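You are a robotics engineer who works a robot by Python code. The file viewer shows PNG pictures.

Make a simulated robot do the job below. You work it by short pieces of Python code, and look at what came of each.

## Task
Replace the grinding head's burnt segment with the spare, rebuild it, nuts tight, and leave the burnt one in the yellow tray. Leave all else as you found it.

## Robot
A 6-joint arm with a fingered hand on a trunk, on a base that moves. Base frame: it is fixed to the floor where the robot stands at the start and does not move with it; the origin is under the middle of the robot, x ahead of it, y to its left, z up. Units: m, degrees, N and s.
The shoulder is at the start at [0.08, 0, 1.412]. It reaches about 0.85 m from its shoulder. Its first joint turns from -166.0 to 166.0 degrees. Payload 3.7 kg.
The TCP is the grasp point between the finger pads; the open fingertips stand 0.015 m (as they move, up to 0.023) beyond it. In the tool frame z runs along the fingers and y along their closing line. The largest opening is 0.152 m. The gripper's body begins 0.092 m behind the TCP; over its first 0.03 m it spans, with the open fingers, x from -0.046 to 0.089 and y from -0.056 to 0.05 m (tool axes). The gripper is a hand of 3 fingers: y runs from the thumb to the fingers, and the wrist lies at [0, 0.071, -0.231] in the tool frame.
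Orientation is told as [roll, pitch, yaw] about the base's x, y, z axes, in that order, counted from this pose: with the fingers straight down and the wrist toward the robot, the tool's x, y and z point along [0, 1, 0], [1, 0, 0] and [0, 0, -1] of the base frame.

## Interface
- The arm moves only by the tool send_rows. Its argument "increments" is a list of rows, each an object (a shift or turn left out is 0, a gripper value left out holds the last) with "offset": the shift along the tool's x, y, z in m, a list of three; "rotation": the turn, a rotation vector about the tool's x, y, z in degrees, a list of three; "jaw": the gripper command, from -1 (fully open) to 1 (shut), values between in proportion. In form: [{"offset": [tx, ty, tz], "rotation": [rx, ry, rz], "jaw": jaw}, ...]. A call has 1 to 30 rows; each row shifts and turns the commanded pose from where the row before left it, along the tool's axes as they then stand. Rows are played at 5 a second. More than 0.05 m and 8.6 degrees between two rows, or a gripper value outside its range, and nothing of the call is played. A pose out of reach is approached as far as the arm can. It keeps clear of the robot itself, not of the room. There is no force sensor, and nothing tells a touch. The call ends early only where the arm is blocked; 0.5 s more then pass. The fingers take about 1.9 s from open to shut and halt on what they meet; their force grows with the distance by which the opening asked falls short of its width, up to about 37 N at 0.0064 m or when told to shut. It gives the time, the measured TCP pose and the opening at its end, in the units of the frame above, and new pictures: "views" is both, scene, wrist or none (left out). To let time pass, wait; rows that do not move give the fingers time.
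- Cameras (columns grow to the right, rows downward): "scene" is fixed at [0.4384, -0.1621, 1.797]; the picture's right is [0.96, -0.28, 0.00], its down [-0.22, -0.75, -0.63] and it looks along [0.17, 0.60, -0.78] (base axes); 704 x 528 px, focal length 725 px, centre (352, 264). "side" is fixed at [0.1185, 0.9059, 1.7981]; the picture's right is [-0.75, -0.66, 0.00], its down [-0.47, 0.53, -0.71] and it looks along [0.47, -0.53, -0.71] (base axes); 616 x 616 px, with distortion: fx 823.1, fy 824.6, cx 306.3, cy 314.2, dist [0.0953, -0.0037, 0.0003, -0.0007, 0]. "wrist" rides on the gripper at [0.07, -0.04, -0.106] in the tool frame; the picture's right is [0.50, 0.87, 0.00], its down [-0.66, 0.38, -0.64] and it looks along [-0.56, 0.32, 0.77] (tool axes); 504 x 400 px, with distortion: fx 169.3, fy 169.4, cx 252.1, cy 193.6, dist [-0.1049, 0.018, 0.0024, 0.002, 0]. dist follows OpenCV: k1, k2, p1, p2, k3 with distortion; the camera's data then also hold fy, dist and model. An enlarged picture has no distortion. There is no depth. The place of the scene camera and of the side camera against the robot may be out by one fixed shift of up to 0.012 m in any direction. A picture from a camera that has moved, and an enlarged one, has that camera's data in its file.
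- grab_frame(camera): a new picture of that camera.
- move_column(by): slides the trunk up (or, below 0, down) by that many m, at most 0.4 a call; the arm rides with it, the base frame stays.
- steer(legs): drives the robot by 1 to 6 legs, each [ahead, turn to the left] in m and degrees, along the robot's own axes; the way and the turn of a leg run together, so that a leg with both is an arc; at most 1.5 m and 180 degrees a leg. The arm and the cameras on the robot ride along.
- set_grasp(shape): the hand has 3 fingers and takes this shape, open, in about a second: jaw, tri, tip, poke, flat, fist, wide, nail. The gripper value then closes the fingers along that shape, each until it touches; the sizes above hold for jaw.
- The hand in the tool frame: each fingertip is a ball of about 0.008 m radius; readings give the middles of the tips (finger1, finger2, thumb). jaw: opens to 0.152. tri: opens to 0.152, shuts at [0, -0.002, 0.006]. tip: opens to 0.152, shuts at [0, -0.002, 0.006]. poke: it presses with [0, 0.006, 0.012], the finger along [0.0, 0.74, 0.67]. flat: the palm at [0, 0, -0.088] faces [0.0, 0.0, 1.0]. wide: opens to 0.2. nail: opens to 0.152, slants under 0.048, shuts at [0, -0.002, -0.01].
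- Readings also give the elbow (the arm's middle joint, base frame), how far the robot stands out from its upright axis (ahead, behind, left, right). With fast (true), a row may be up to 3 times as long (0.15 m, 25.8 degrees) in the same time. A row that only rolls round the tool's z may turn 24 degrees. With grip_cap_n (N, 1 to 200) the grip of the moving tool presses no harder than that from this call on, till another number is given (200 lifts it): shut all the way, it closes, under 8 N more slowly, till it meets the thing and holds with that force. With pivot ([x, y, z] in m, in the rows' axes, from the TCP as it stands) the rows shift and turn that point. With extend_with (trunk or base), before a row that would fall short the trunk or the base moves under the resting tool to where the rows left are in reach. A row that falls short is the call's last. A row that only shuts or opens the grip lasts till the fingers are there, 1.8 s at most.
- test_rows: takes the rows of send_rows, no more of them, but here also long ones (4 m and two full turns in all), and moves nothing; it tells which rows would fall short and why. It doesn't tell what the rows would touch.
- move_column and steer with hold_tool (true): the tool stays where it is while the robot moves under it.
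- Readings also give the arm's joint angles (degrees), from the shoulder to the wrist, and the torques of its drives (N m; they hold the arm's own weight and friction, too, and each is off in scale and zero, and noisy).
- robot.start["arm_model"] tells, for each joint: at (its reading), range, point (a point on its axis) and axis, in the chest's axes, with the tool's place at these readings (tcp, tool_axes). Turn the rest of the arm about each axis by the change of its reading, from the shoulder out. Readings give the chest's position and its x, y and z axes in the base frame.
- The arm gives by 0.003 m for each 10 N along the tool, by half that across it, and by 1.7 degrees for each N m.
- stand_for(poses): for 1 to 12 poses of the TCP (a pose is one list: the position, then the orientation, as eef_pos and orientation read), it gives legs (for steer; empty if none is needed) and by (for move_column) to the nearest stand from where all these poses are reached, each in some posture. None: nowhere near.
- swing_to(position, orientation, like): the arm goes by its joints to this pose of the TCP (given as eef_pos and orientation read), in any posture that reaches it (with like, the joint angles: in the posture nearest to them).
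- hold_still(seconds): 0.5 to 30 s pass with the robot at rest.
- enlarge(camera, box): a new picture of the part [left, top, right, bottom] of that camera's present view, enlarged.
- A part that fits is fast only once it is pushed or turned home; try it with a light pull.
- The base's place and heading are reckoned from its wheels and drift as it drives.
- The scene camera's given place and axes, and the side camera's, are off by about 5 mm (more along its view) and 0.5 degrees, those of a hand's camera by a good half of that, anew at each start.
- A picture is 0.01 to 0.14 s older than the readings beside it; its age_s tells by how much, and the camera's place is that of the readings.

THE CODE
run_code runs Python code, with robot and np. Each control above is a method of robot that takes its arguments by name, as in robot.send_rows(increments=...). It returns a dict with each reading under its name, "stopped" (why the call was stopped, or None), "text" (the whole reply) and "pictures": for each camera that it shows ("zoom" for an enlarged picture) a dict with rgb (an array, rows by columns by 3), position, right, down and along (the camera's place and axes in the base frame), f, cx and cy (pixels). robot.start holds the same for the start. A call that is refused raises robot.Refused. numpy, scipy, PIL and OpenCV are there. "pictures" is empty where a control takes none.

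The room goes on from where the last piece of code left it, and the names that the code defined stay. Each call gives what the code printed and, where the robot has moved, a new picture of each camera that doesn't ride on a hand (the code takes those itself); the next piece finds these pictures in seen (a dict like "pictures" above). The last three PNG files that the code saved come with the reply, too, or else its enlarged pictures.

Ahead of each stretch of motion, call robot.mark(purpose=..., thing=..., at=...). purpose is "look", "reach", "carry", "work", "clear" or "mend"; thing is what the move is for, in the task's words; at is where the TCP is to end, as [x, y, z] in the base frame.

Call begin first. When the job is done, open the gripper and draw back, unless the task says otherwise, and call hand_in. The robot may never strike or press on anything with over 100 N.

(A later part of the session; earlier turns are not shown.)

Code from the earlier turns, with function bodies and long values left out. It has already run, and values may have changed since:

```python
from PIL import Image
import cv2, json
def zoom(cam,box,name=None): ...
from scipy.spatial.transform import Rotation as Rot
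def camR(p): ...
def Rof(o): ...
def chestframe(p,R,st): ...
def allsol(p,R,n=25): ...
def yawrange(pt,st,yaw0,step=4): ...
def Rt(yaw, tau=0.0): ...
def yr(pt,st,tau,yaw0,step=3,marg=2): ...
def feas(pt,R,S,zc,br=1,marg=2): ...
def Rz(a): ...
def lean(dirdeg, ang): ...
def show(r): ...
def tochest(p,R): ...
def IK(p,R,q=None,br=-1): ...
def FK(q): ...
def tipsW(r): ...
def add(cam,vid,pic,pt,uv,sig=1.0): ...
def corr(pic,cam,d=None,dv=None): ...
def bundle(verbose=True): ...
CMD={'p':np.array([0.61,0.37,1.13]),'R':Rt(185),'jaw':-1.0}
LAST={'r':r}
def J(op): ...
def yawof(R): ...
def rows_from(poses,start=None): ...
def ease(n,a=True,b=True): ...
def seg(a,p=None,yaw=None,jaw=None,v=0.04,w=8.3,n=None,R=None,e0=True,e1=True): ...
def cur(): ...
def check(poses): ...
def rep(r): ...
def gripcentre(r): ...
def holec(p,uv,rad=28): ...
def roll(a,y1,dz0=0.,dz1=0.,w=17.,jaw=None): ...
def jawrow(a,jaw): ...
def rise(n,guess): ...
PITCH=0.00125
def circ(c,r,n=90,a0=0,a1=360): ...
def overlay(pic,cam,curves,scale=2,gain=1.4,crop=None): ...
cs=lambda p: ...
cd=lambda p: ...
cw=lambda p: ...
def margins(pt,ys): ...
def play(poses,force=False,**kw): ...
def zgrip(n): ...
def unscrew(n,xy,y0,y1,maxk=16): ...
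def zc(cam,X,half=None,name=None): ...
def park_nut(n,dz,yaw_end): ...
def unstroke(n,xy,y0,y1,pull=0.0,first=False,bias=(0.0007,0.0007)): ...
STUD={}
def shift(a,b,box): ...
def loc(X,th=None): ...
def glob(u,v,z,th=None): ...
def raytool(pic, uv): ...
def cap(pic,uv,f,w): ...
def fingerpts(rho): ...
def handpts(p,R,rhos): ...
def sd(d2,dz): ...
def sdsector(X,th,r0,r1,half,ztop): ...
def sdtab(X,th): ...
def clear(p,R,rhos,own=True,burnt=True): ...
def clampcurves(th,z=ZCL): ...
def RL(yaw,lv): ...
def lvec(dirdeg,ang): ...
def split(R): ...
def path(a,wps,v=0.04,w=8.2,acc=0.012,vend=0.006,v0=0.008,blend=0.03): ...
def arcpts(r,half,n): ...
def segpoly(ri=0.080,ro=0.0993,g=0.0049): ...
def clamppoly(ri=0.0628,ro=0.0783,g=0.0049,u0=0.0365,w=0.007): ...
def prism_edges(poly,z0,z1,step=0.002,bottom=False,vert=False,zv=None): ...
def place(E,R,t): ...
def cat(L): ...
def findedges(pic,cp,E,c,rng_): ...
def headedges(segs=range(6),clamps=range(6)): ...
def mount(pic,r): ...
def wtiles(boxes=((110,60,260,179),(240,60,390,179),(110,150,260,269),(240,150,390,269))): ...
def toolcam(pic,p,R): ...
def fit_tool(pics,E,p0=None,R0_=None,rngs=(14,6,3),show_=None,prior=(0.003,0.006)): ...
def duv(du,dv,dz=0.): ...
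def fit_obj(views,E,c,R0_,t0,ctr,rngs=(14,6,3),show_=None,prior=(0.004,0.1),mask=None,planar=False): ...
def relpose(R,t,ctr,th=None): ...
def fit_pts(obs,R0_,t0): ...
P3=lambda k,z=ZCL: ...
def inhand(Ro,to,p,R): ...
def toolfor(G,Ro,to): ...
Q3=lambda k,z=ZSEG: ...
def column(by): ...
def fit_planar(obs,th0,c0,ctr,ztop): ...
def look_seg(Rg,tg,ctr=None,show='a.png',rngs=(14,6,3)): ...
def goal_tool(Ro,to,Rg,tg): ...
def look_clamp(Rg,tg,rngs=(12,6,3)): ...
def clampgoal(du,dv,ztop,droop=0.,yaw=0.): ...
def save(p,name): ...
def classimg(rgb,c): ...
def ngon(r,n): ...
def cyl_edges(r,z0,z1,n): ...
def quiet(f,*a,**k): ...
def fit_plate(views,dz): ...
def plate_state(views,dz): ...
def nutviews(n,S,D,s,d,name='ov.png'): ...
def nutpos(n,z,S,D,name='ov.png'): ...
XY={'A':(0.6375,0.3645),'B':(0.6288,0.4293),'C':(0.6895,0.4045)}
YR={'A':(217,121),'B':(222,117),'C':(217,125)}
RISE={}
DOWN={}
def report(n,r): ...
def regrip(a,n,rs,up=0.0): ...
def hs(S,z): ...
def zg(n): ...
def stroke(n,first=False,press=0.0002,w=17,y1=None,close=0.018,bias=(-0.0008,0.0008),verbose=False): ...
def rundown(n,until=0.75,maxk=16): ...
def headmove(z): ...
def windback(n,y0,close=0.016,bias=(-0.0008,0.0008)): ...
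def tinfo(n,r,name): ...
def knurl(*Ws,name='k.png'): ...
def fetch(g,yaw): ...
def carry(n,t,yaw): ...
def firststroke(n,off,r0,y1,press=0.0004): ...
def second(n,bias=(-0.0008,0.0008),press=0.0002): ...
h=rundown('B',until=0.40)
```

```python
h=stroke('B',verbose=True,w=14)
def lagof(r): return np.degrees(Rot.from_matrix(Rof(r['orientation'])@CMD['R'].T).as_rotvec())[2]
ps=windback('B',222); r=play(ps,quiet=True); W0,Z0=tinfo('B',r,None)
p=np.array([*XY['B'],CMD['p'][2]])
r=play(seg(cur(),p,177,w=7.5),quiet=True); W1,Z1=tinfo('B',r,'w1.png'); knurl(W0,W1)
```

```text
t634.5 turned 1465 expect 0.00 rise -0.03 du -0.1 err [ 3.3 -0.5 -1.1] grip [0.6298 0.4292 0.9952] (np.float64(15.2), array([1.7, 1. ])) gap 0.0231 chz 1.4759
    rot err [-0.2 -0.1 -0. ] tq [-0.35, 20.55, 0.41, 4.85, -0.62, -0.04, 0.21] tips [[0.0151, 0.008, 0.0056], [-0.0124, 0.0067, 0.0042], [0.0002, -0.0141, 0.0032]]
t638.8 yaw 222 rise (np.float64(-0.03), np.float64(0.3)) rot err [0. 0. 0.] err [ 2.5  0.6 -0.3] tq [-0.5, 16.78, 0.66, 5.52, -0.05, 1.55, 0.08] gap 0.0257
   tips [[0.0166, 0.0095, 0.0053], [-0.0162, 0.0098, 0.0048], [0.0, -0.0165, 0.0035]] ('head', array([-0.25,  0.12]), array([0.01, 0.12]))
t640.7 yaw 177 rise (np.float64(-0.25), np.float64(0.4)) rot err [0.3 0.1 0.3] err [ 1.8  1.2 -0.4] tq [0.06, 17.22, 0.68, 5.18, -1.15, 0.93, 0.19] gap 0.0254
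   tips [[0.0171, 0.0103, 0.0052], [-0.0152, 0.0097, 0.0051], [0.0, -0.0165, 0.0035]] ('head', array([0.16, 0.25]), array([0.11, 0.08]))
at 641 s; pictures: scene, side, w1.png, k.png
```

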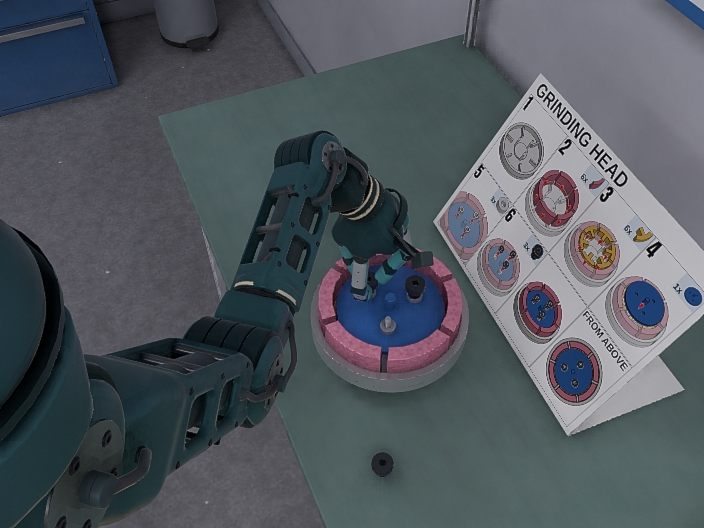

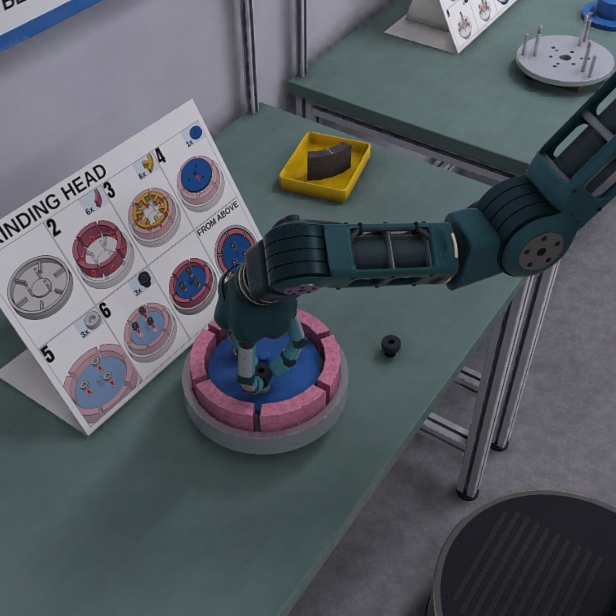

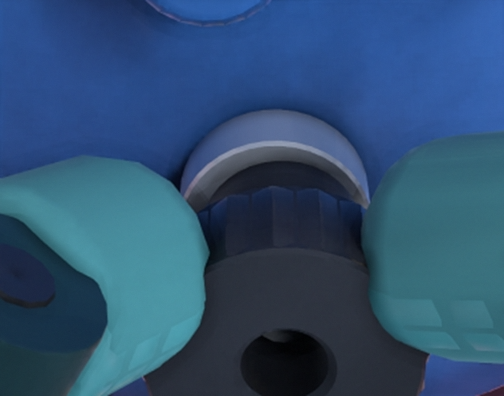

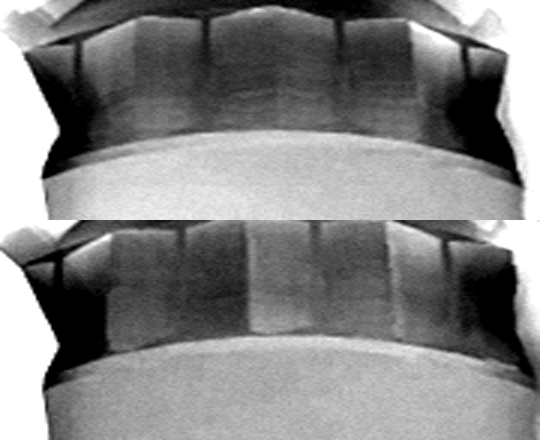

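```python
Ws=[W1]
for y in (163,151,140):
    r=play(seg(cur(),None,y,w=7),quiet=True); Wn,Zn=tinfo('B',r,None); Ws.append(Wn)
    if lagof(r)>=1.1: break
def knurl(*Ws,name='k.png'):
    ims=[]
    for W in Ws:
        a=W['rgb'][160:300,180:380].astype(np.float32).mean(2); lo,hi=np.percentile(a[45:100,50:160],[1,99]); a=np.clip((a-lo+5)/(hi-lo+10),0,1)*255
        ims.append(cv2.resize(a.astype(np.uint8),None,fx=3,fy=1.5,interpolation=cv2.INTER_CUBIC))
    Image.fromarray(np.vstack(ims)).save(name)
save(Wn,'w.png'); knurl(*Ws)
```

```text
t641.9 yaw 163 rise (np.float64(-0.19), np.float64(0.5)) rot err [0.2 0.3 0.2] err [ 4.3  1.5 -0.9] tq [-0.85, 17.53, 0.7, 5.19, -0.74, -0.21, 0.19] gap 0.0244
   tips [[0.0179, 0.0101, 0.0051], [-0.0156, 0.0091, 0.004], [0.0003, -0.0135, 0.0038]] ('head', array([0.08, 0.27]), array([0.05, 0.06]))
t642.8 yaw 151 rise (np.float64(-0.26), np.float64(0.3)) rot err [ 0.2 -0.1  0.2] err [ 4.2 -0.3 -1. ] tq [-1.24, 17.62, 0.25, 4.3, -0.16, -0.86, -0.03] gap 0.0244
   tips [[0.0179, 0.0101, 0.0051], [-0.0156, 0.0091, 0.004], [-0.0004, -0.0154, 0.0041]] ('head', array([-0.1 ,  0.21]), array([0.03, 0.02]))
t643.7 yaw 140 rise (np.float64(-0.28), np.float64(0.1)) rot err [0.  0.  0.6] err [ 4.4 -0.8 -1.1] tq [-1.26, 18.29, 0.56, 4.18, -0.13, -1.08, 0.11] gap 0.0245
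   tips [[0.0179, 0.0101, 0.0051], [-0.0156, 0.0091, 0.004], [-0.0004, -0.0154, 0.0041]] ('head', array([-0.07,  0.18]), array([0., 0.]))
at 644 s; pictures: scene, side, w.png, k.png
```

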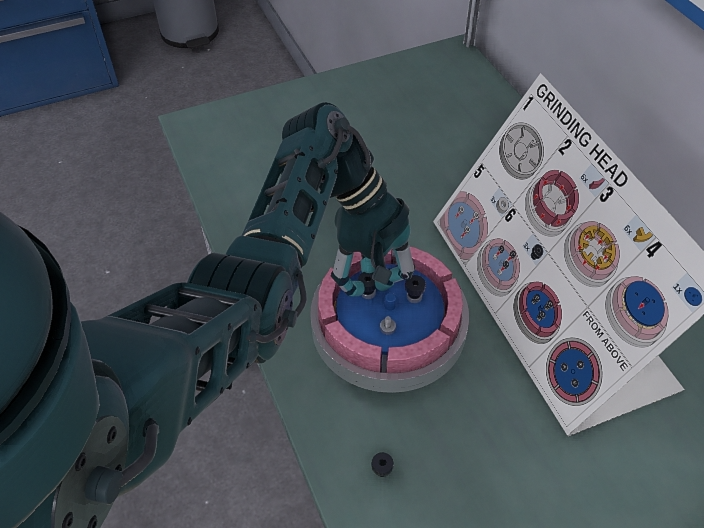

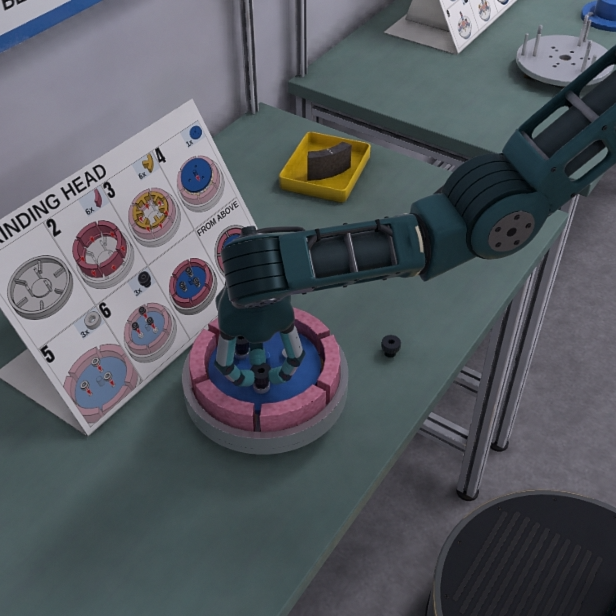

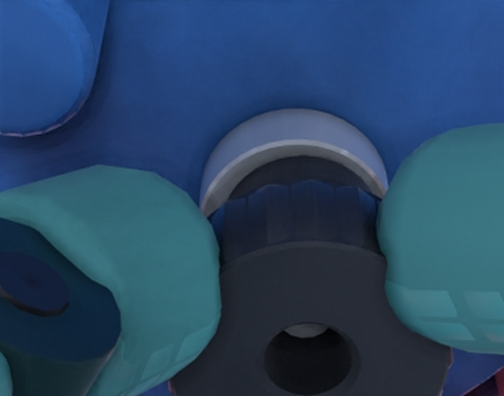

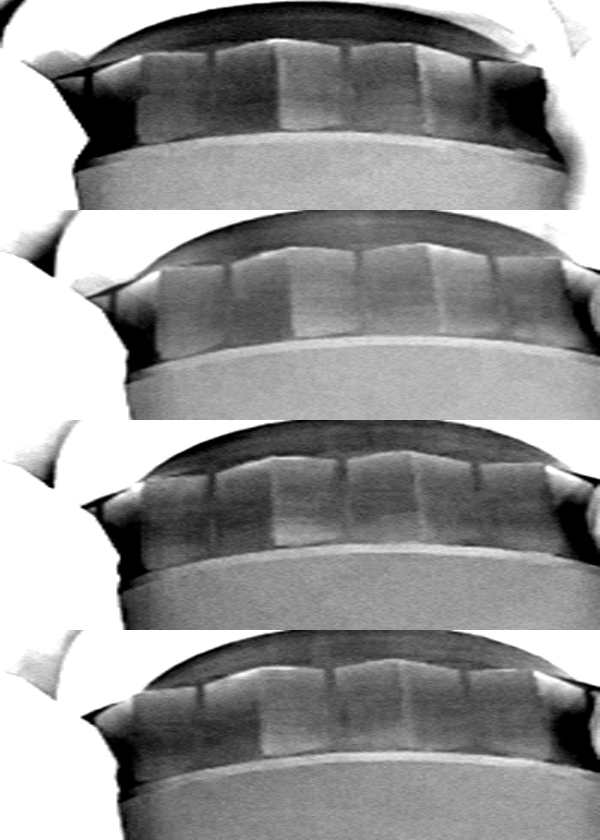

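```python
Ws=[Wn]
for y in (129,118):
    r=play(seg(cur(),None,y,w=6),quiet=True); Wn,Zn=tinfo('B',r,None); Ws.append(Wn)
    if lagof(r)>=1.1: break
save(Wn,'w.png'); knurl(*Ws)
```

```text
t644.7 yaw 129 rise (np.float64(-0.35), np.float64(-0.1)) rot err [-0.2  0.1  0.7] err [ 5.2 -0.7  0. ] tq [-1.69, 19.02, 0.07, 4.53, 0.43, -1.02, 0.18] gap 0.0244
   tips [[0.0179, 0.0101, 0.0051], [-0.0147, 0.0079, 0.0044], [-0.0004, -0.0154, 0.0041]] ('head', array([0.03, 0.14]), array([ 0.02, -0.01]))
t645.6 yaw 118 rise (np.float64(-0.32), np.float64(-0.0)) rot err [-0.2  0.1  0.9] err [ 4.5 -1.2 -0.9] tq [-1.0, 19.64, 0.21, 4.26, 0.09, -1.16, 0.25] gap 0.0244
   tips [[0.0179, 0.0101, 0.0051], [-0.0149, 0.009, 0.0052], [-0.0004, -0.0154, 0.0041]] ('head', array([-0.13,  0.11]), array([0.04, 0.03]))
at 646 s; pictures: scene, side, w.png, k.png
```

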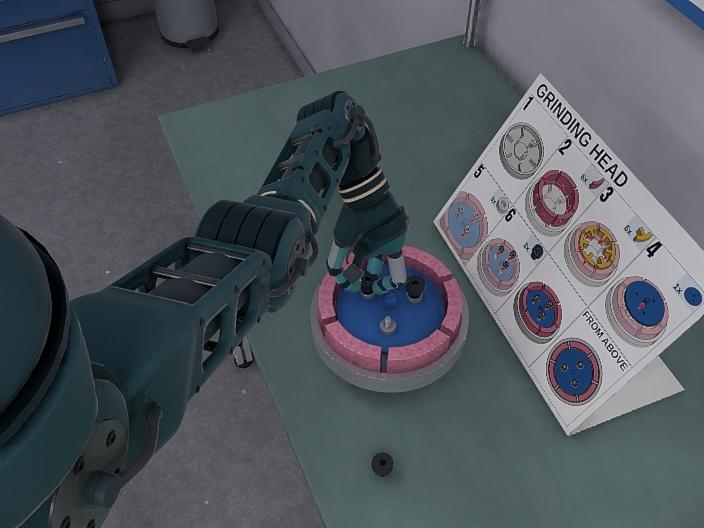

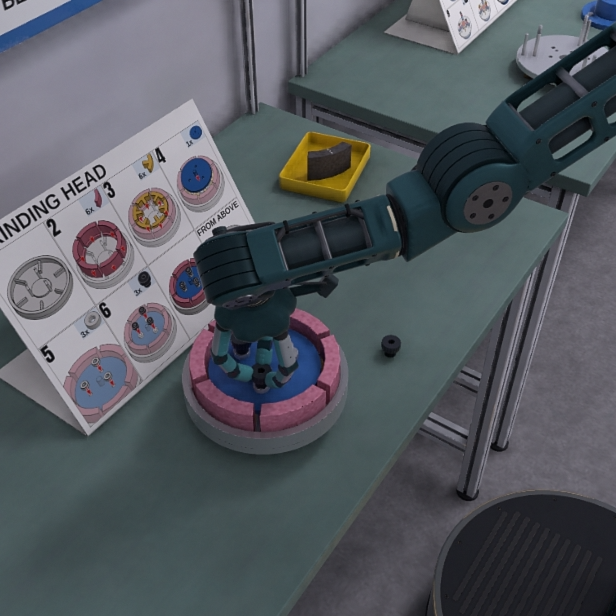

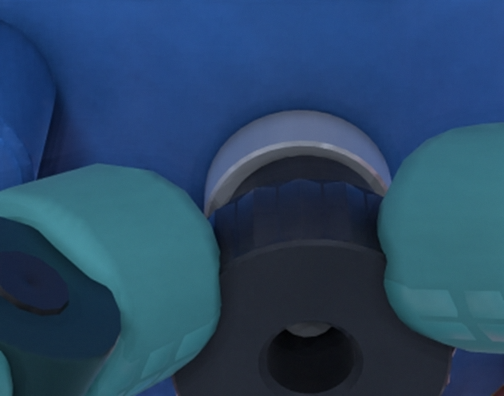

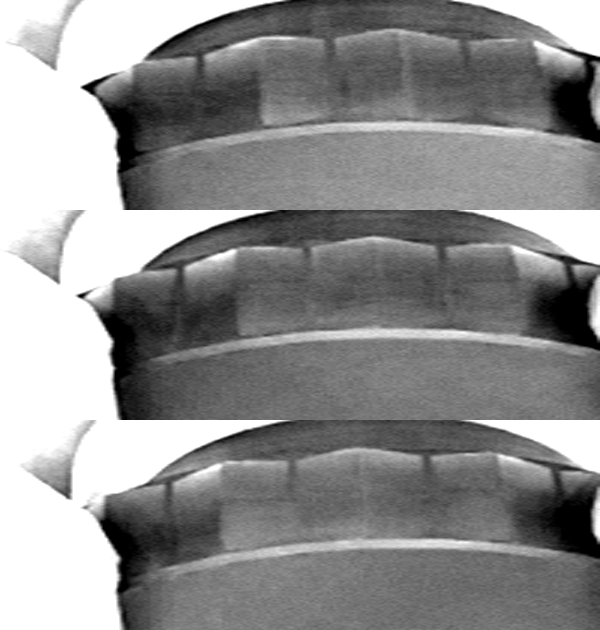

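```python
ps=windback('B',165,bias=(-0.0012,0.0008)); ps=[(p-[0,0,0.0008*(i>=len(ps)-2)],R,j) for i,(p,R,j) in enumerate(ps)]
r=play(ps,quiet=True); W0,Z0=tinfo('B',r,None); Ws=[W0]
for y in (152,143,134):
    r=play(seg(cur(),None,y,w=6.5),quiet=True); Wn,Zn=tinfo('B',r,None); Ws.append(Wn)
    if lagof(r)>=1.15: break
save(Wn,'w.png'); knurl(*Ws)
```

```text
t649.1 yaw 165 rise (np.float64(-0.27), np.float64(0.4)) rot err [-0.2  0.1  0.1] err [4.2 0.8 0.2] tq [-0.1, 16.32, 1.19, 4.34, -0.43, -0.12, 0.01] gap 0.0235
   tips [[0.0158, 0.0091, 0.006], [-0.015, 0.0085, 0.0052], [0.0004, -0.0181, 0.0051]] ('head', array([0.03, 0.32]), array([0.04, 0.05]))
t650.0 yaw 152 rise (np.float64(-0.34), np.float64(0.2)) rot err [-0.2 -0.1  0.4] err [ 1.7 -2.7 -0.3] tq [-0.45, 20.38, 0.48, 5.92, -0.52, 0.94, 0.62] gap 0.0241
   tips [[0.0144, 0.0086, 0.0047], [-0.0177, 0.0102, 0.0059], [0.0007, -0.0172, 0.0036]] ('head', array([-0.05,  0.24]), array([0.05, 0.03]))
t650.9 yaw 143 rise (np.float64(-0.37), np.float64(-0.1)) rot err [-0.   0.3  0.9] err [ 1.2 -3.  -0.3] tq [-0.54, 20.84, 0.8, 6.17, -0.37, 1.06, 0.88] gap 0.0245
   tips [[0.0144, 0.0086, 0.0047], [-0.0177, 0.0102, 0.0059], [0.0007, -0.0172, 0.0036]] ('head', array([0. , 0.2]), array([-0.01, -0.02]))
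t651.8 yaw 134 rise (np.float64(-0.38), np.float64(-0.3)) rot err [-0.2  0.1  0.8] err [-0.5  0.7  1. ] tq [1.0, 19.43, 0.16, 4.71, -1.35, 0.12, 0.28] gap 0.0239
   tips [[0.0144, 0.0086, 0.0047], [-0.0141, 0.0087, 0.0049], [0.0003, -0.0193, 0.0045]] ('head', array([0.12, 0.21]), array([0.03, 0.01]))
at 652 s; pictures: scene, side, w.png, k.png
```

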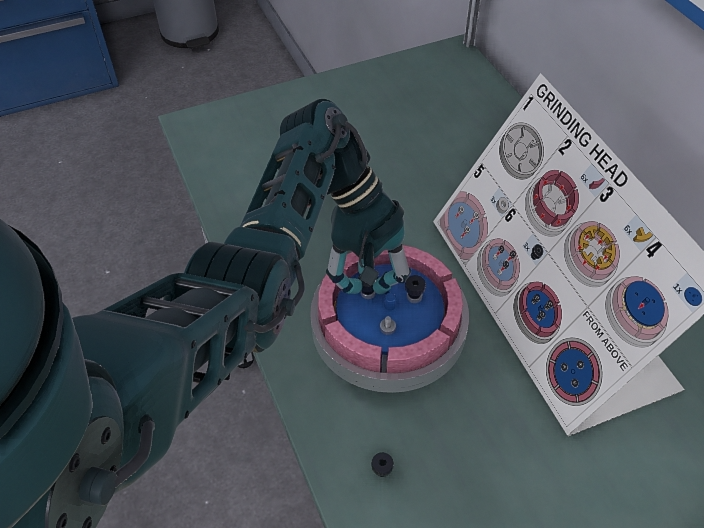

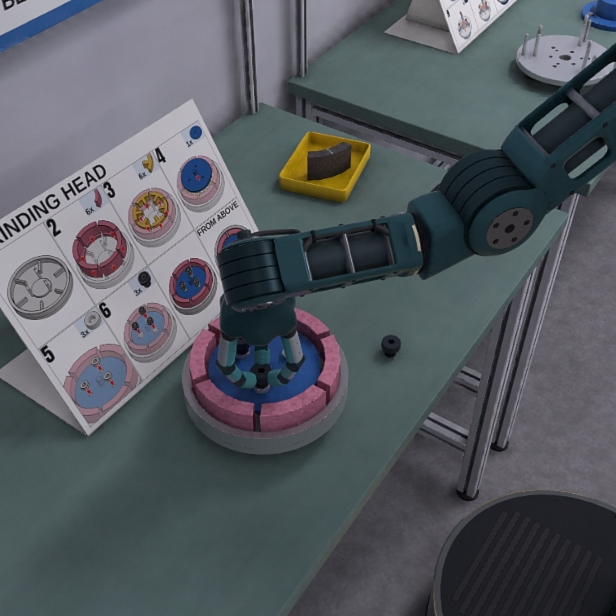

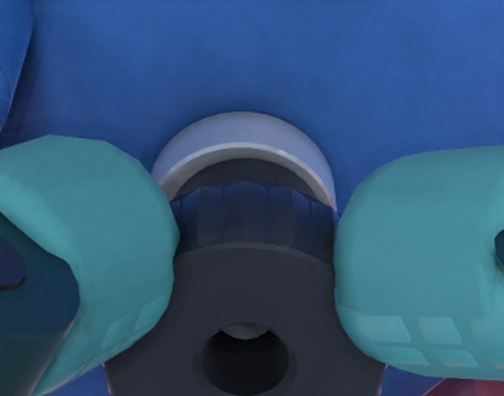

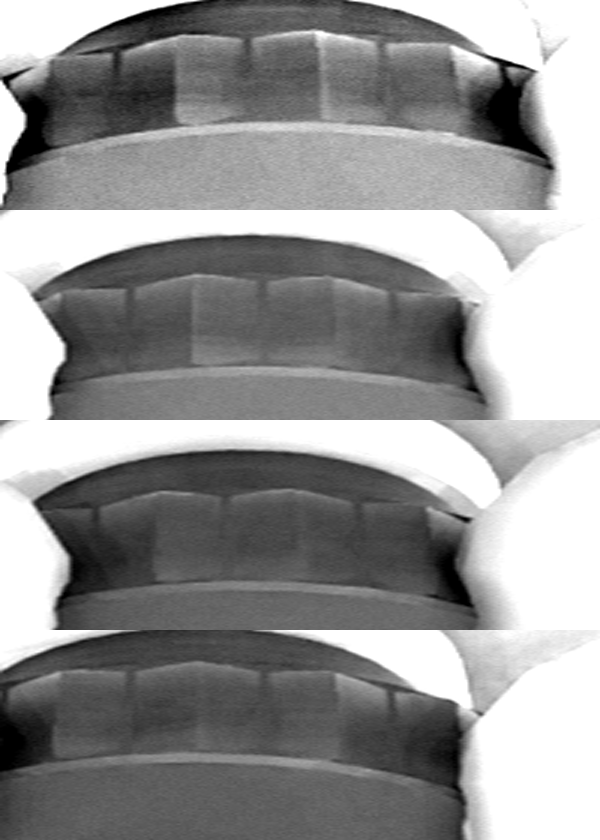

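```python
r=fetch(np.array([0.5811,0.2072,0.9056]),170)
SP3=zoom('scene',[330,255,450,345],'sp.png'); DP3=zoom('side',[213,310,316,413],'dp.png'); print(rise('C',0.)[:2],rise('B',0.)[:2],headmove(DP3))
W=zoom('wrist',[202,120,302,199],'w.png')
```

```text
t653.8 cmd [0.6272 0.4304 1.0002] yaw 134.0 | err mm [2.2 0.  0.9] deg [ 0.2 -0.1 -0.1] gap 0.0369 tipr [27.4 28.  27.5] tipz [6.3 5.4 6.1] chz 1.4765
    q [-53.0, 44.3, 0.0, 47.7, -39.1, -101.7, -78.8] tq [-0.16, 16.48, 0.28, 3.83, -0.52, -0.11, -0.01]
14 (8.1, 5, array([ -51.,   27.,    0.,   88.,  -42., -107., -109.]))
t657.0 cmd [0.5811 0.2072 0.9056] yaw 170.0 | err mm [ 2.3  0.1 -2.3] deg [-0.1  0.1  0. ] gap 0.0359 tipr [27.4 26.6 26.7] tipz [6.3 5.4 7. ] chz 1.4765
    q [-37.5, -3.5, 0.0, 101.4, -32.7, -74.9, -123.3] tq [-0.01, 6.05, 0.73, 4.34, -0.47, 0.48, 0.0]
(array([0.5831, 0.2069, 0.8971]), np.float64(26.9), array([0.5, 0.2]))
(np.float64(-0.09), np.float64(0.0)) (np.float64(-0.06), np.float64(0.2)) ('head', array([-0.07,  0.12]), array([-0.11,  0.09]))
at 657 s; pictures: scene, side, sp.png, dp.png, w.png
```

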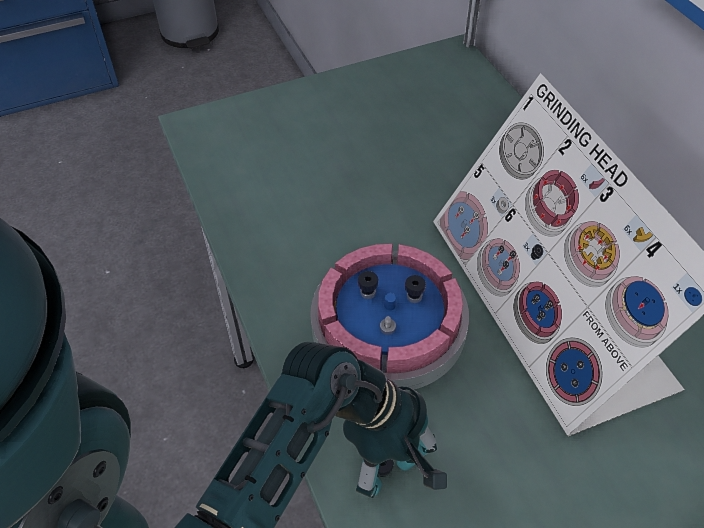

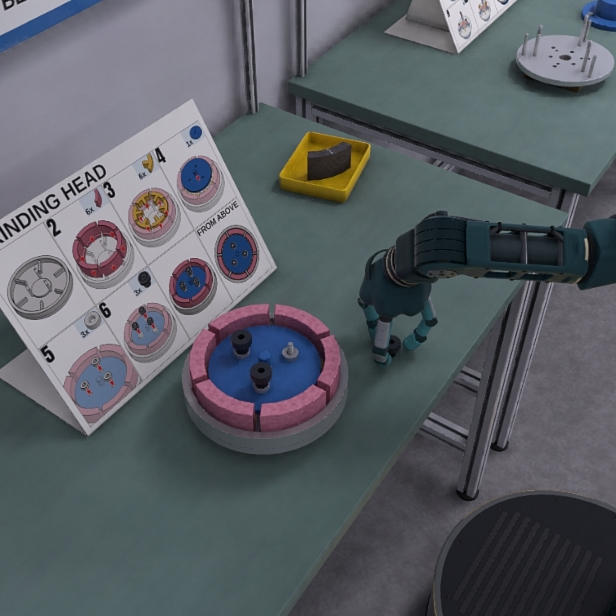

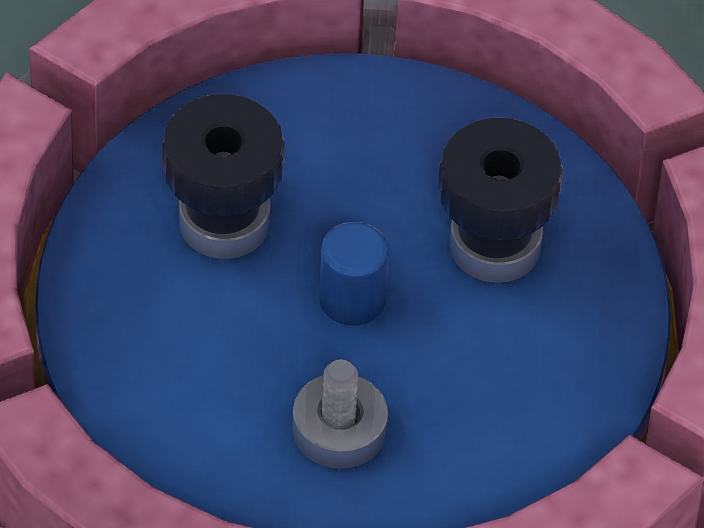

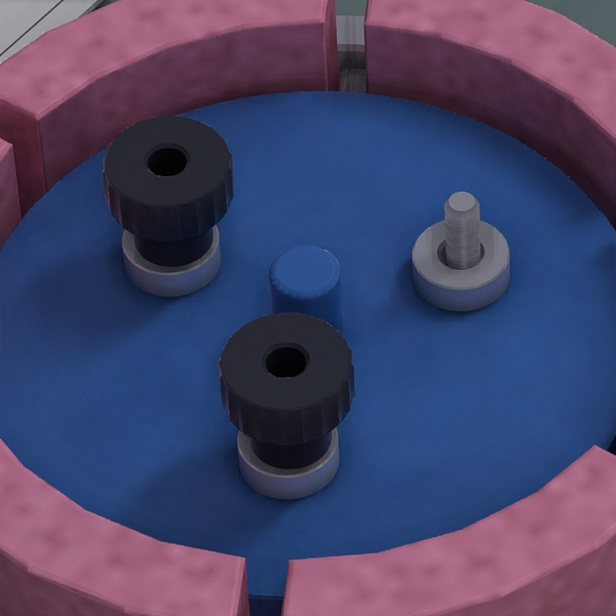

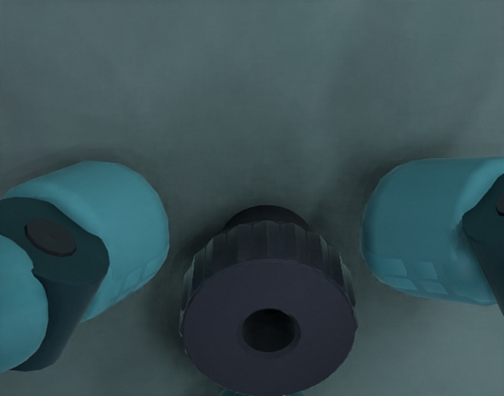

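```python
g=np.array([0.5797,0.2068,0.9062]); R=CMD['R']
r=play([(g,R,J(0.031)),(g,R,J(0.027)),(g,R,J(0.018))]); print(gripcentre(r))
W=zoom('wrist',[202,120,302,199],'w.png')
gc=gripcentre(r); off=Rt(217)@np.r_[gc[2]/1000*0.8,0]; t=np.array([0.6366,0.3646,1.0175])-off; print(t)
ps=carry('A',t,217)
for p,R,j in ps: print(np.round(p,4),round(yawof(R),1),round(j,2))
```

```text
t658.2 cmd [0.5797 0.2068 0.9062] yaw 170.0 | err mm [ 2.6  0.4 -1.4] deg [ 0.   0.  -0.1] gap 0.0277 tipr [18.  18.3 18.3] tipz [3.9 4.2 4.7] chz 1.4765
    q [-37.7, -3.6, 0.0, 101.7, -32.8, -75.1, -123.2] tq [0.16, 6.57, 0.37, 5.12, -0.47, 0.35, -0.03]
(array([0.5824, 0.2073, 0.9005]), np.float64(18.2), array([-0.1, -0.1]))
[0.6366 0.3645 1.0175]
12 (2.7, 11, array([ -42.,   20.,    0.,   96.,   -8.,  -76., -169.]))
[0.5797 0.2068 0.9117] 170.3 0.76
[0.5797 0.2068 0.9281] 171.1 0.76
[0.58   0.2081 0.9554] 172.7 0.76
[0.5825 0.2178 0.9905] 175.8 0.76
[0.5871 0.2342 1.0226] 180.1 0.76
[0.5966 0.2613 1.0416] 187.1 0.76
[0.6076 0.2901 1.044 ] 194.6 0.76
[0.6188 0.3188 1.044 ] 202.1 0.76
[0.63   0.3475 1.044 ] 209.6 0.76
[0.6363 0.3639 1.0357] 214.8 0.76
[0.6366 0.3645 1.0212] 216.6 0.76
[0.6366 0.3645 1.0175] 217.0 0.76
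at 658 s; pictures: scene, side, w.png
```

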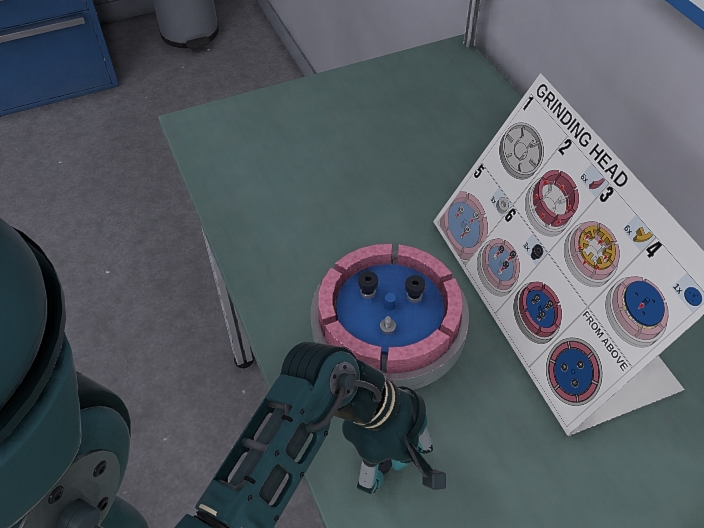

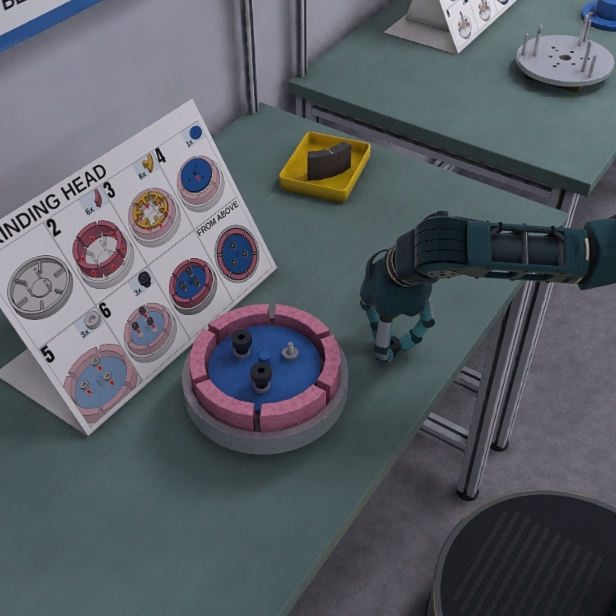

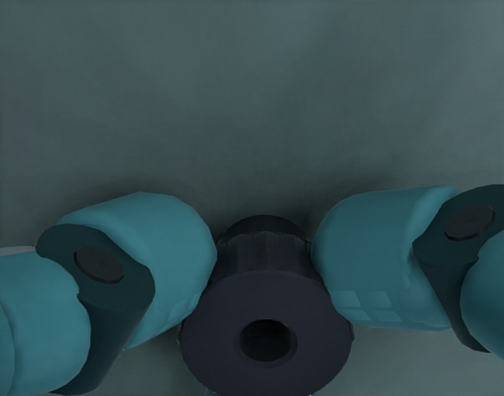

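```python
r=play(ps); print(gripcentre(r))
c=[*STUD['A'][:2],1.0]
W=zoom('wrist',[202,120,302,199]); D=zc('side',c,name='d.png'); S=zc('scene',c,name='s.png')
X=nutpos('A',1.0205,S,D)
```

```text
t661.2 cmd [0.6366 0.3645 1.0175] yaw 217.0 | err mm [ 2.4  0.5 -1.3] deg [ 0.  -0.2 -0.1] gap 0.0283 tipr [17.2 19.6 17.4] tipz [4.  4.5 4.1] chz 1.4766
    q [-41.2, 19.4, 0.0, 95.8, -7.6, -75.6, -169.5] tq [-0.24, 12.11, 0.09, 4.88, -0.03, 0.87, 0.01]
(array([0.6377, 0.3656, 1.012 ]), np.float64(18.1), array([-1.3,  0.7]))
nut top [0.6369 0.3653 1.0178] off mm [-0.42  0.44] miss [0.02 0.01 0.01]
at 661 s; pictures: scene, side, d.png, s.png, ov.png
```

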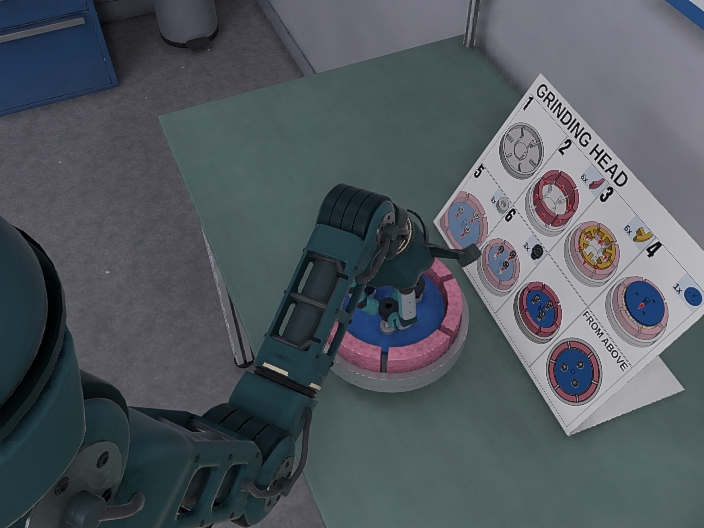

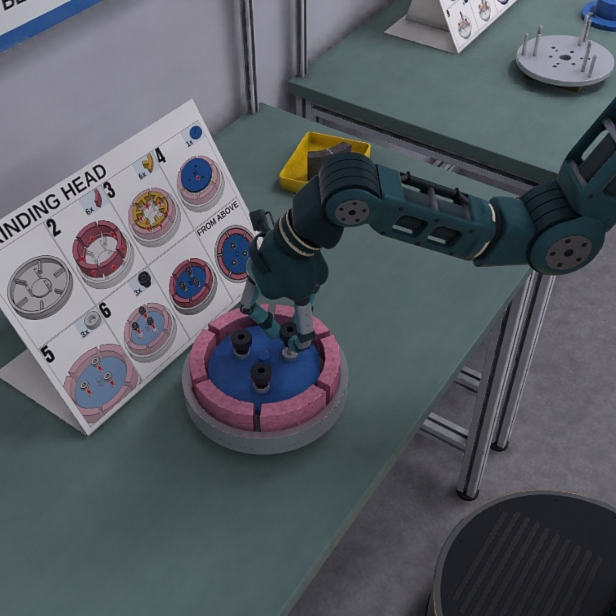

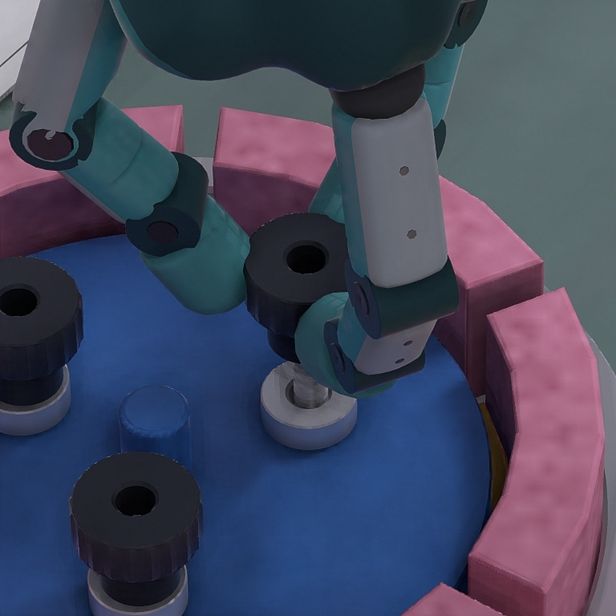

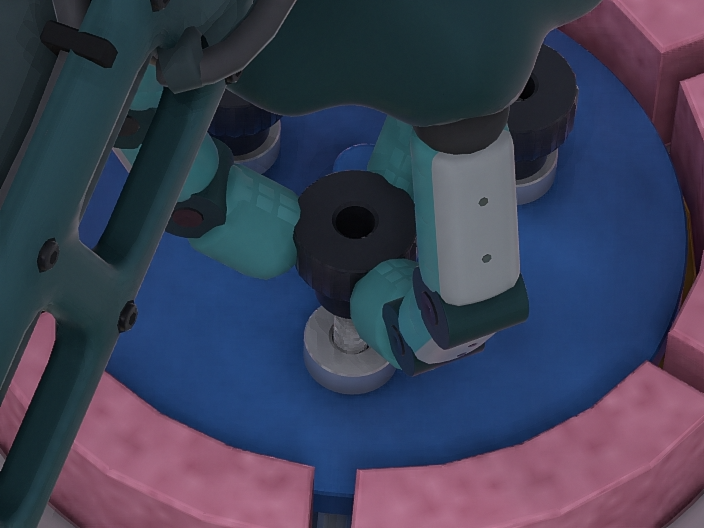

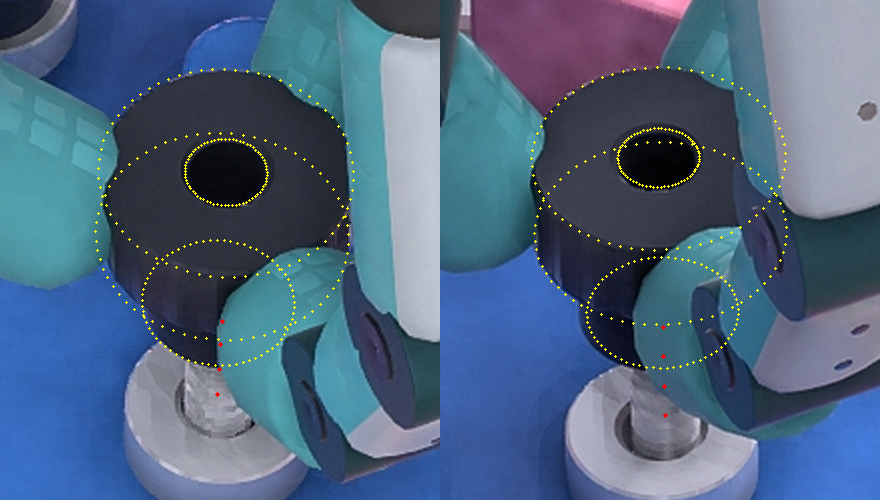

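```python
LV=np.array([-1.4,0.7])
ps=[(np.array([0.6366,0.3640,z]),RL(217,LV*s),CMD['jaw']) for s,z in ((0.6,1.0165),(1,1.0148),(1,1.0125),(1,1.0100))]
print(check(ps)); r=play(ps); print(gripcentre(r))
D=zc('side',c,name='d.png'); S=zc('scene',c,name='s.png'); X=nutpos('A',1.0105,S,D)
```

```text
(2.4, 1, array([ -42.,   20.,    0.,   95.,   -8.,  -77., -170.]))
t662.5 cmd [0.6366 0.364  1.01  ] yaw 217.0 | err mm [ 2.9  0.5 -0.8] deg [ 0.1 -0.1 -0.1] gap 0.0283 tipr [17.2 18.5 17.4] tipz [4.  4.4 4.1] chz 1.4766
    q [-41.3, 20.3, 0.0, 93.5, -7.9, -75.9, -169.5] tq [0.21, 11.9, 0.54, 4.56, -0.21, 0.7, 0.0]
(array([0.6388, 0.3648, 1.005 ]), np.float64(17.7), array([-0.7,  0.3]))
nut top [0.6371 0.3647 1.012 ] off mm [-0.28 -0.11] miss [0. 0. 0.]
at 662 s; pictures: scene, side, d.png, s.png, ov.png
```

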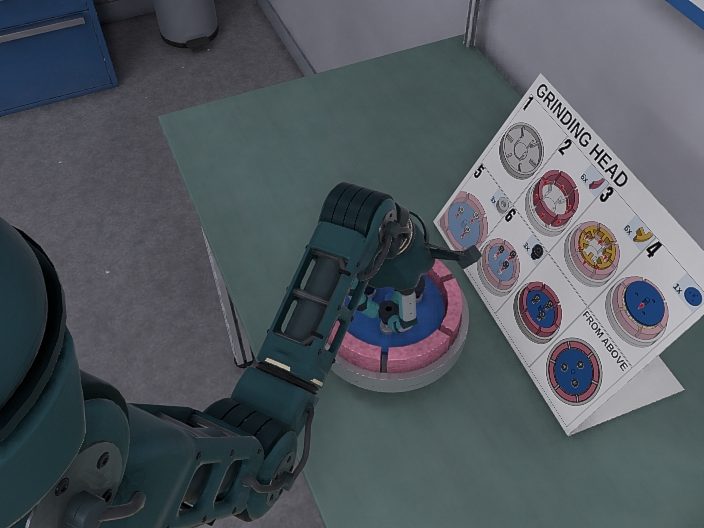

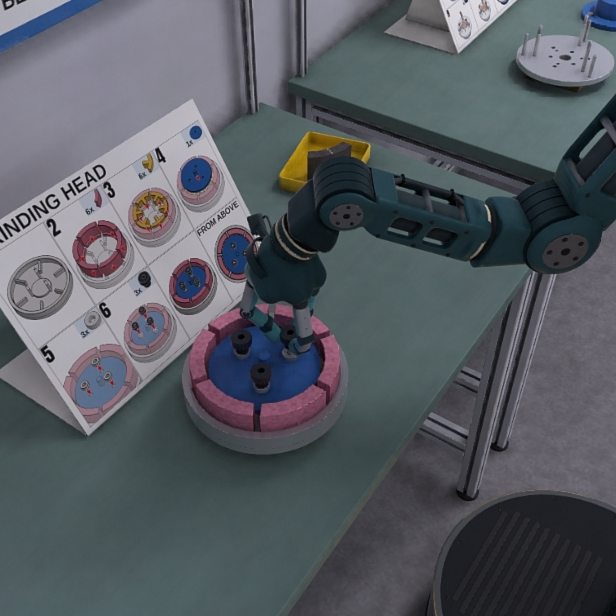

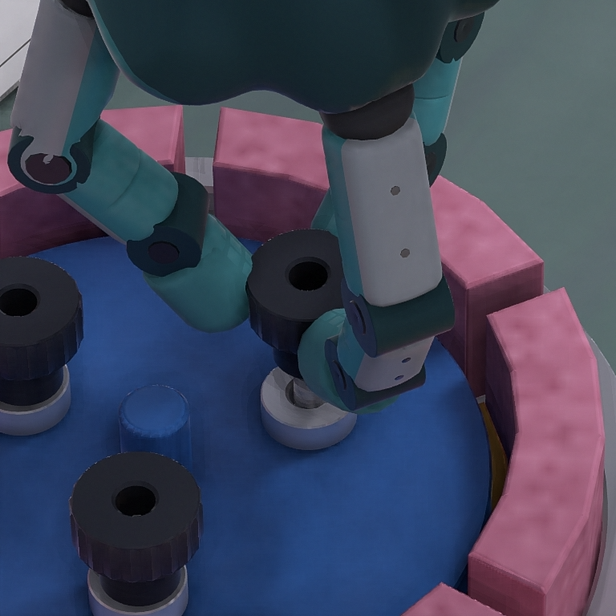

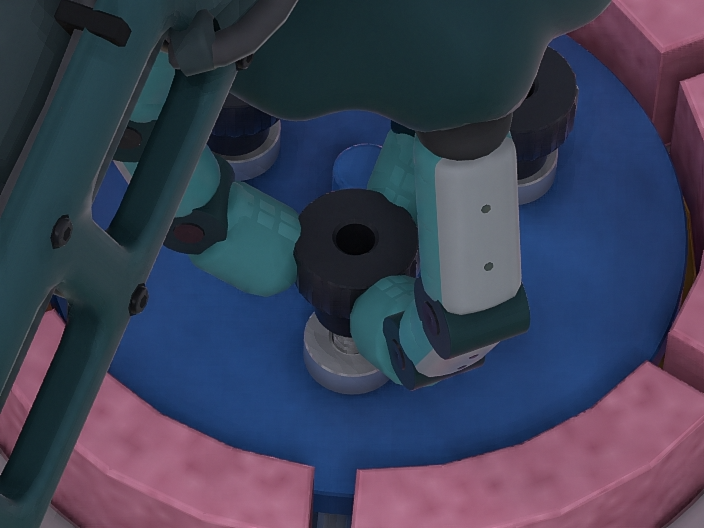

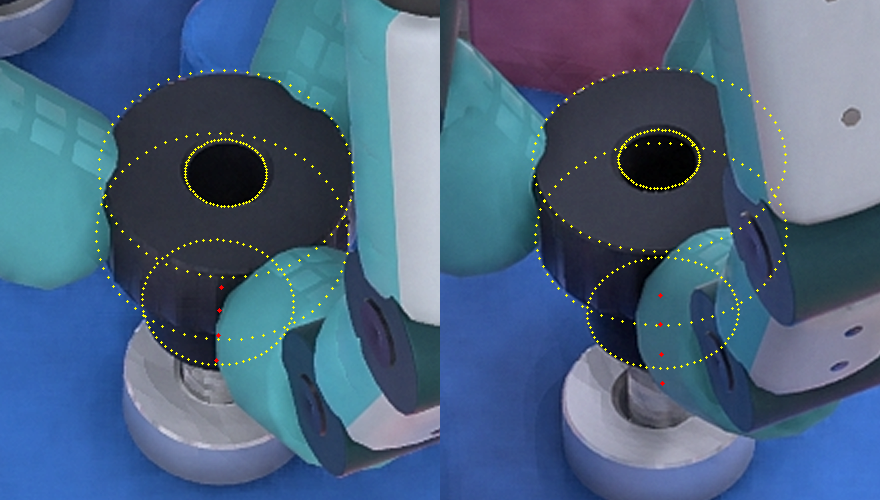

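```python
ps=[(np.array([0.6367,0.3640,z]),RL(217,LV),CMD['jaw']) for z in (1.0075,1.0050,1.0028,1.0014)]
r=play(ps); print(gripcentre(r))
D=zc('side',c,name='d.png'); S=zc('scene',c,name='s.png'); X=nutpos('A',1.004,S,D); print(rise('A',5.0)[:2])
```

```text
t663.8 cmd [0.6367 0.364  1.0014] yaw 217.0 | err mm [ 2.4  0.5 -0.3] deg [ 0.2 -0.1 -0.2] gap 0.0283 tipr [17.2 18.5 17.4] tipz [4.  4.4 4.1] chz 1.4759
    q [-41.3, 19.9, 0.0, 92.2, -7.9, -74.1, -169.2] tq [-0.2, 12.33, -0.05, 4.0, -0.06, 0.49, 0.06]
(array([0.6384, 0.3648, 0.9969]), np.float64(17.7), array([-0.7,  0.3]))
nut top [0.6371 0.3647 1.0038] off mm [-0.2  -0.12] miss [-0.01 -0.   -0.01]
(np.float64(5.08), np.float64(0.1))
at 664 s; pictures: scene, side, d.png, s.png, ov.png
```

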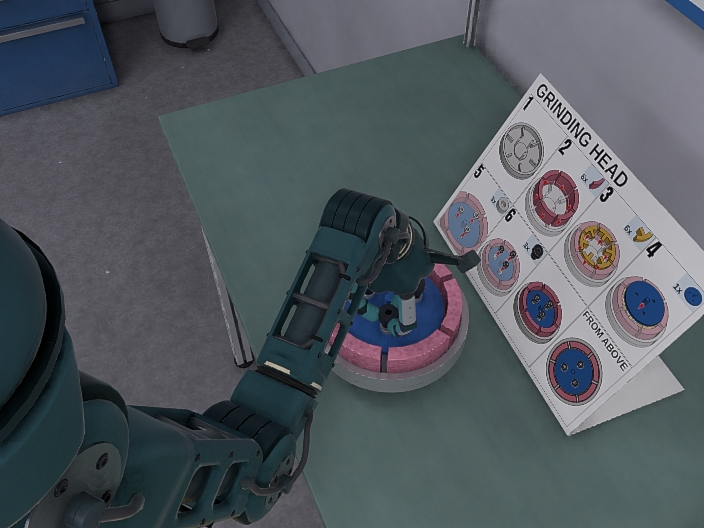

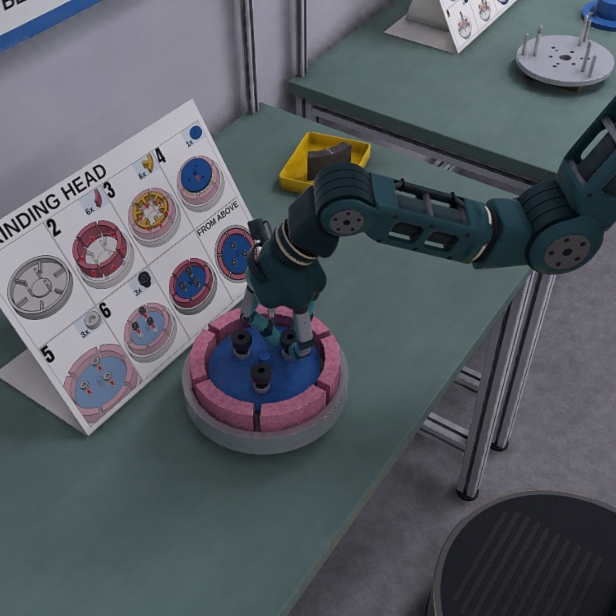

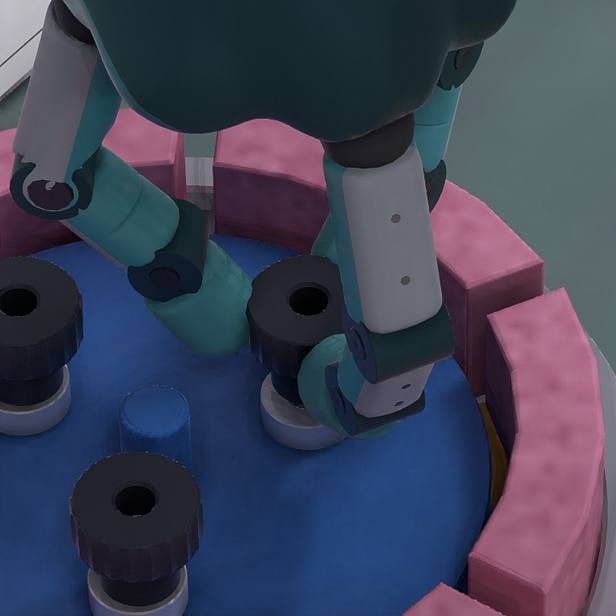

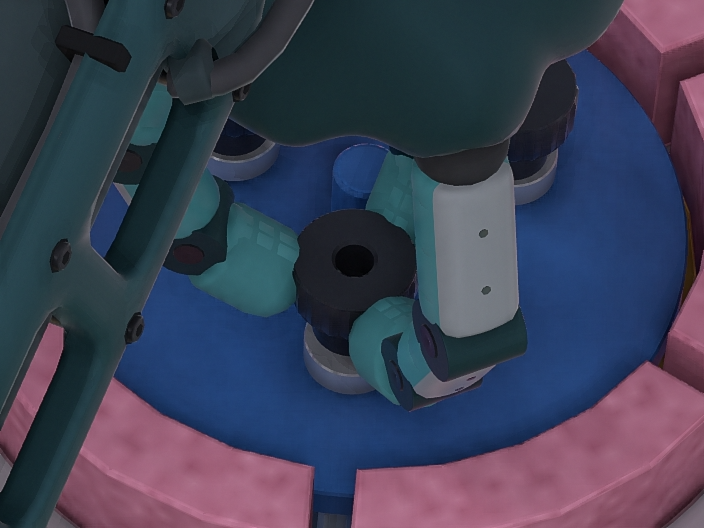

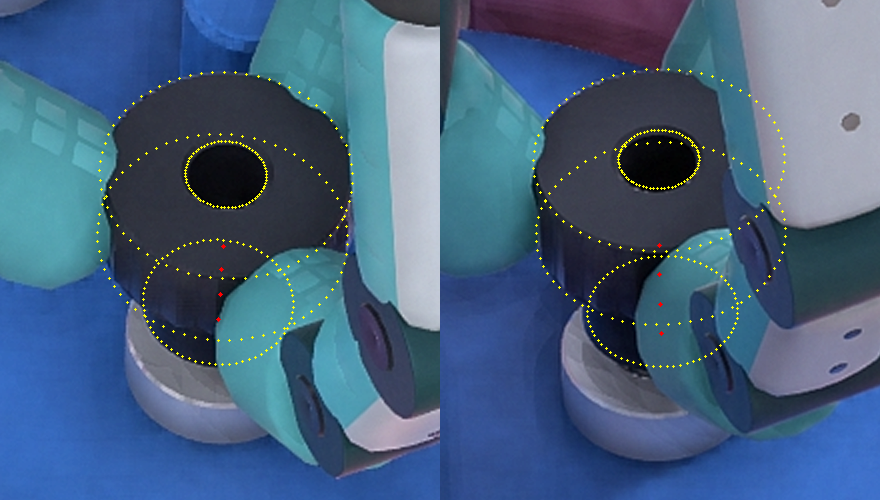

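```python
robot.mark(purpose='work',thing='nut, screwed down tight',at=[0.6366,0.3645,1.001])
XY['A']=(0.6366,0.3645)
h=firststroke('A',(-0.0004,0.0002),0.00505,126); DOWN['A']=91
if h[0]<4.9: h=second('A')
save(h[2],'d.png')
```

```text
13 (4.0, 12, array([ -47.,   34.,    0.,   67.,  -39., -111.,  -83.]))
t666.9 turned 90.99147508346798 expect 4.73 rise 4.73 du -0.5 err [ 0.7 -0.1 -1.3] grip [0.6371 0.3644 0.9953] (np.float64(17.7), array([-0.7,  0.3])) gap 0.0284 chz 1.4759
18 (1.6, 17, array([ -48.,   36.,    0.,   65.,  -40., -113.,  -79.]))
t671.7 turned 187 expect 4.40 rise 4.38 du -0.4 err [ 0.8 -2.3 -2.2] grip [0.6369 0.3628 0.9967] (np.float64(18.2), array([0.2, 0.8])) gap 0.0261 chz 1.4759
at 672 s; pictures: scene, side, d.png
```

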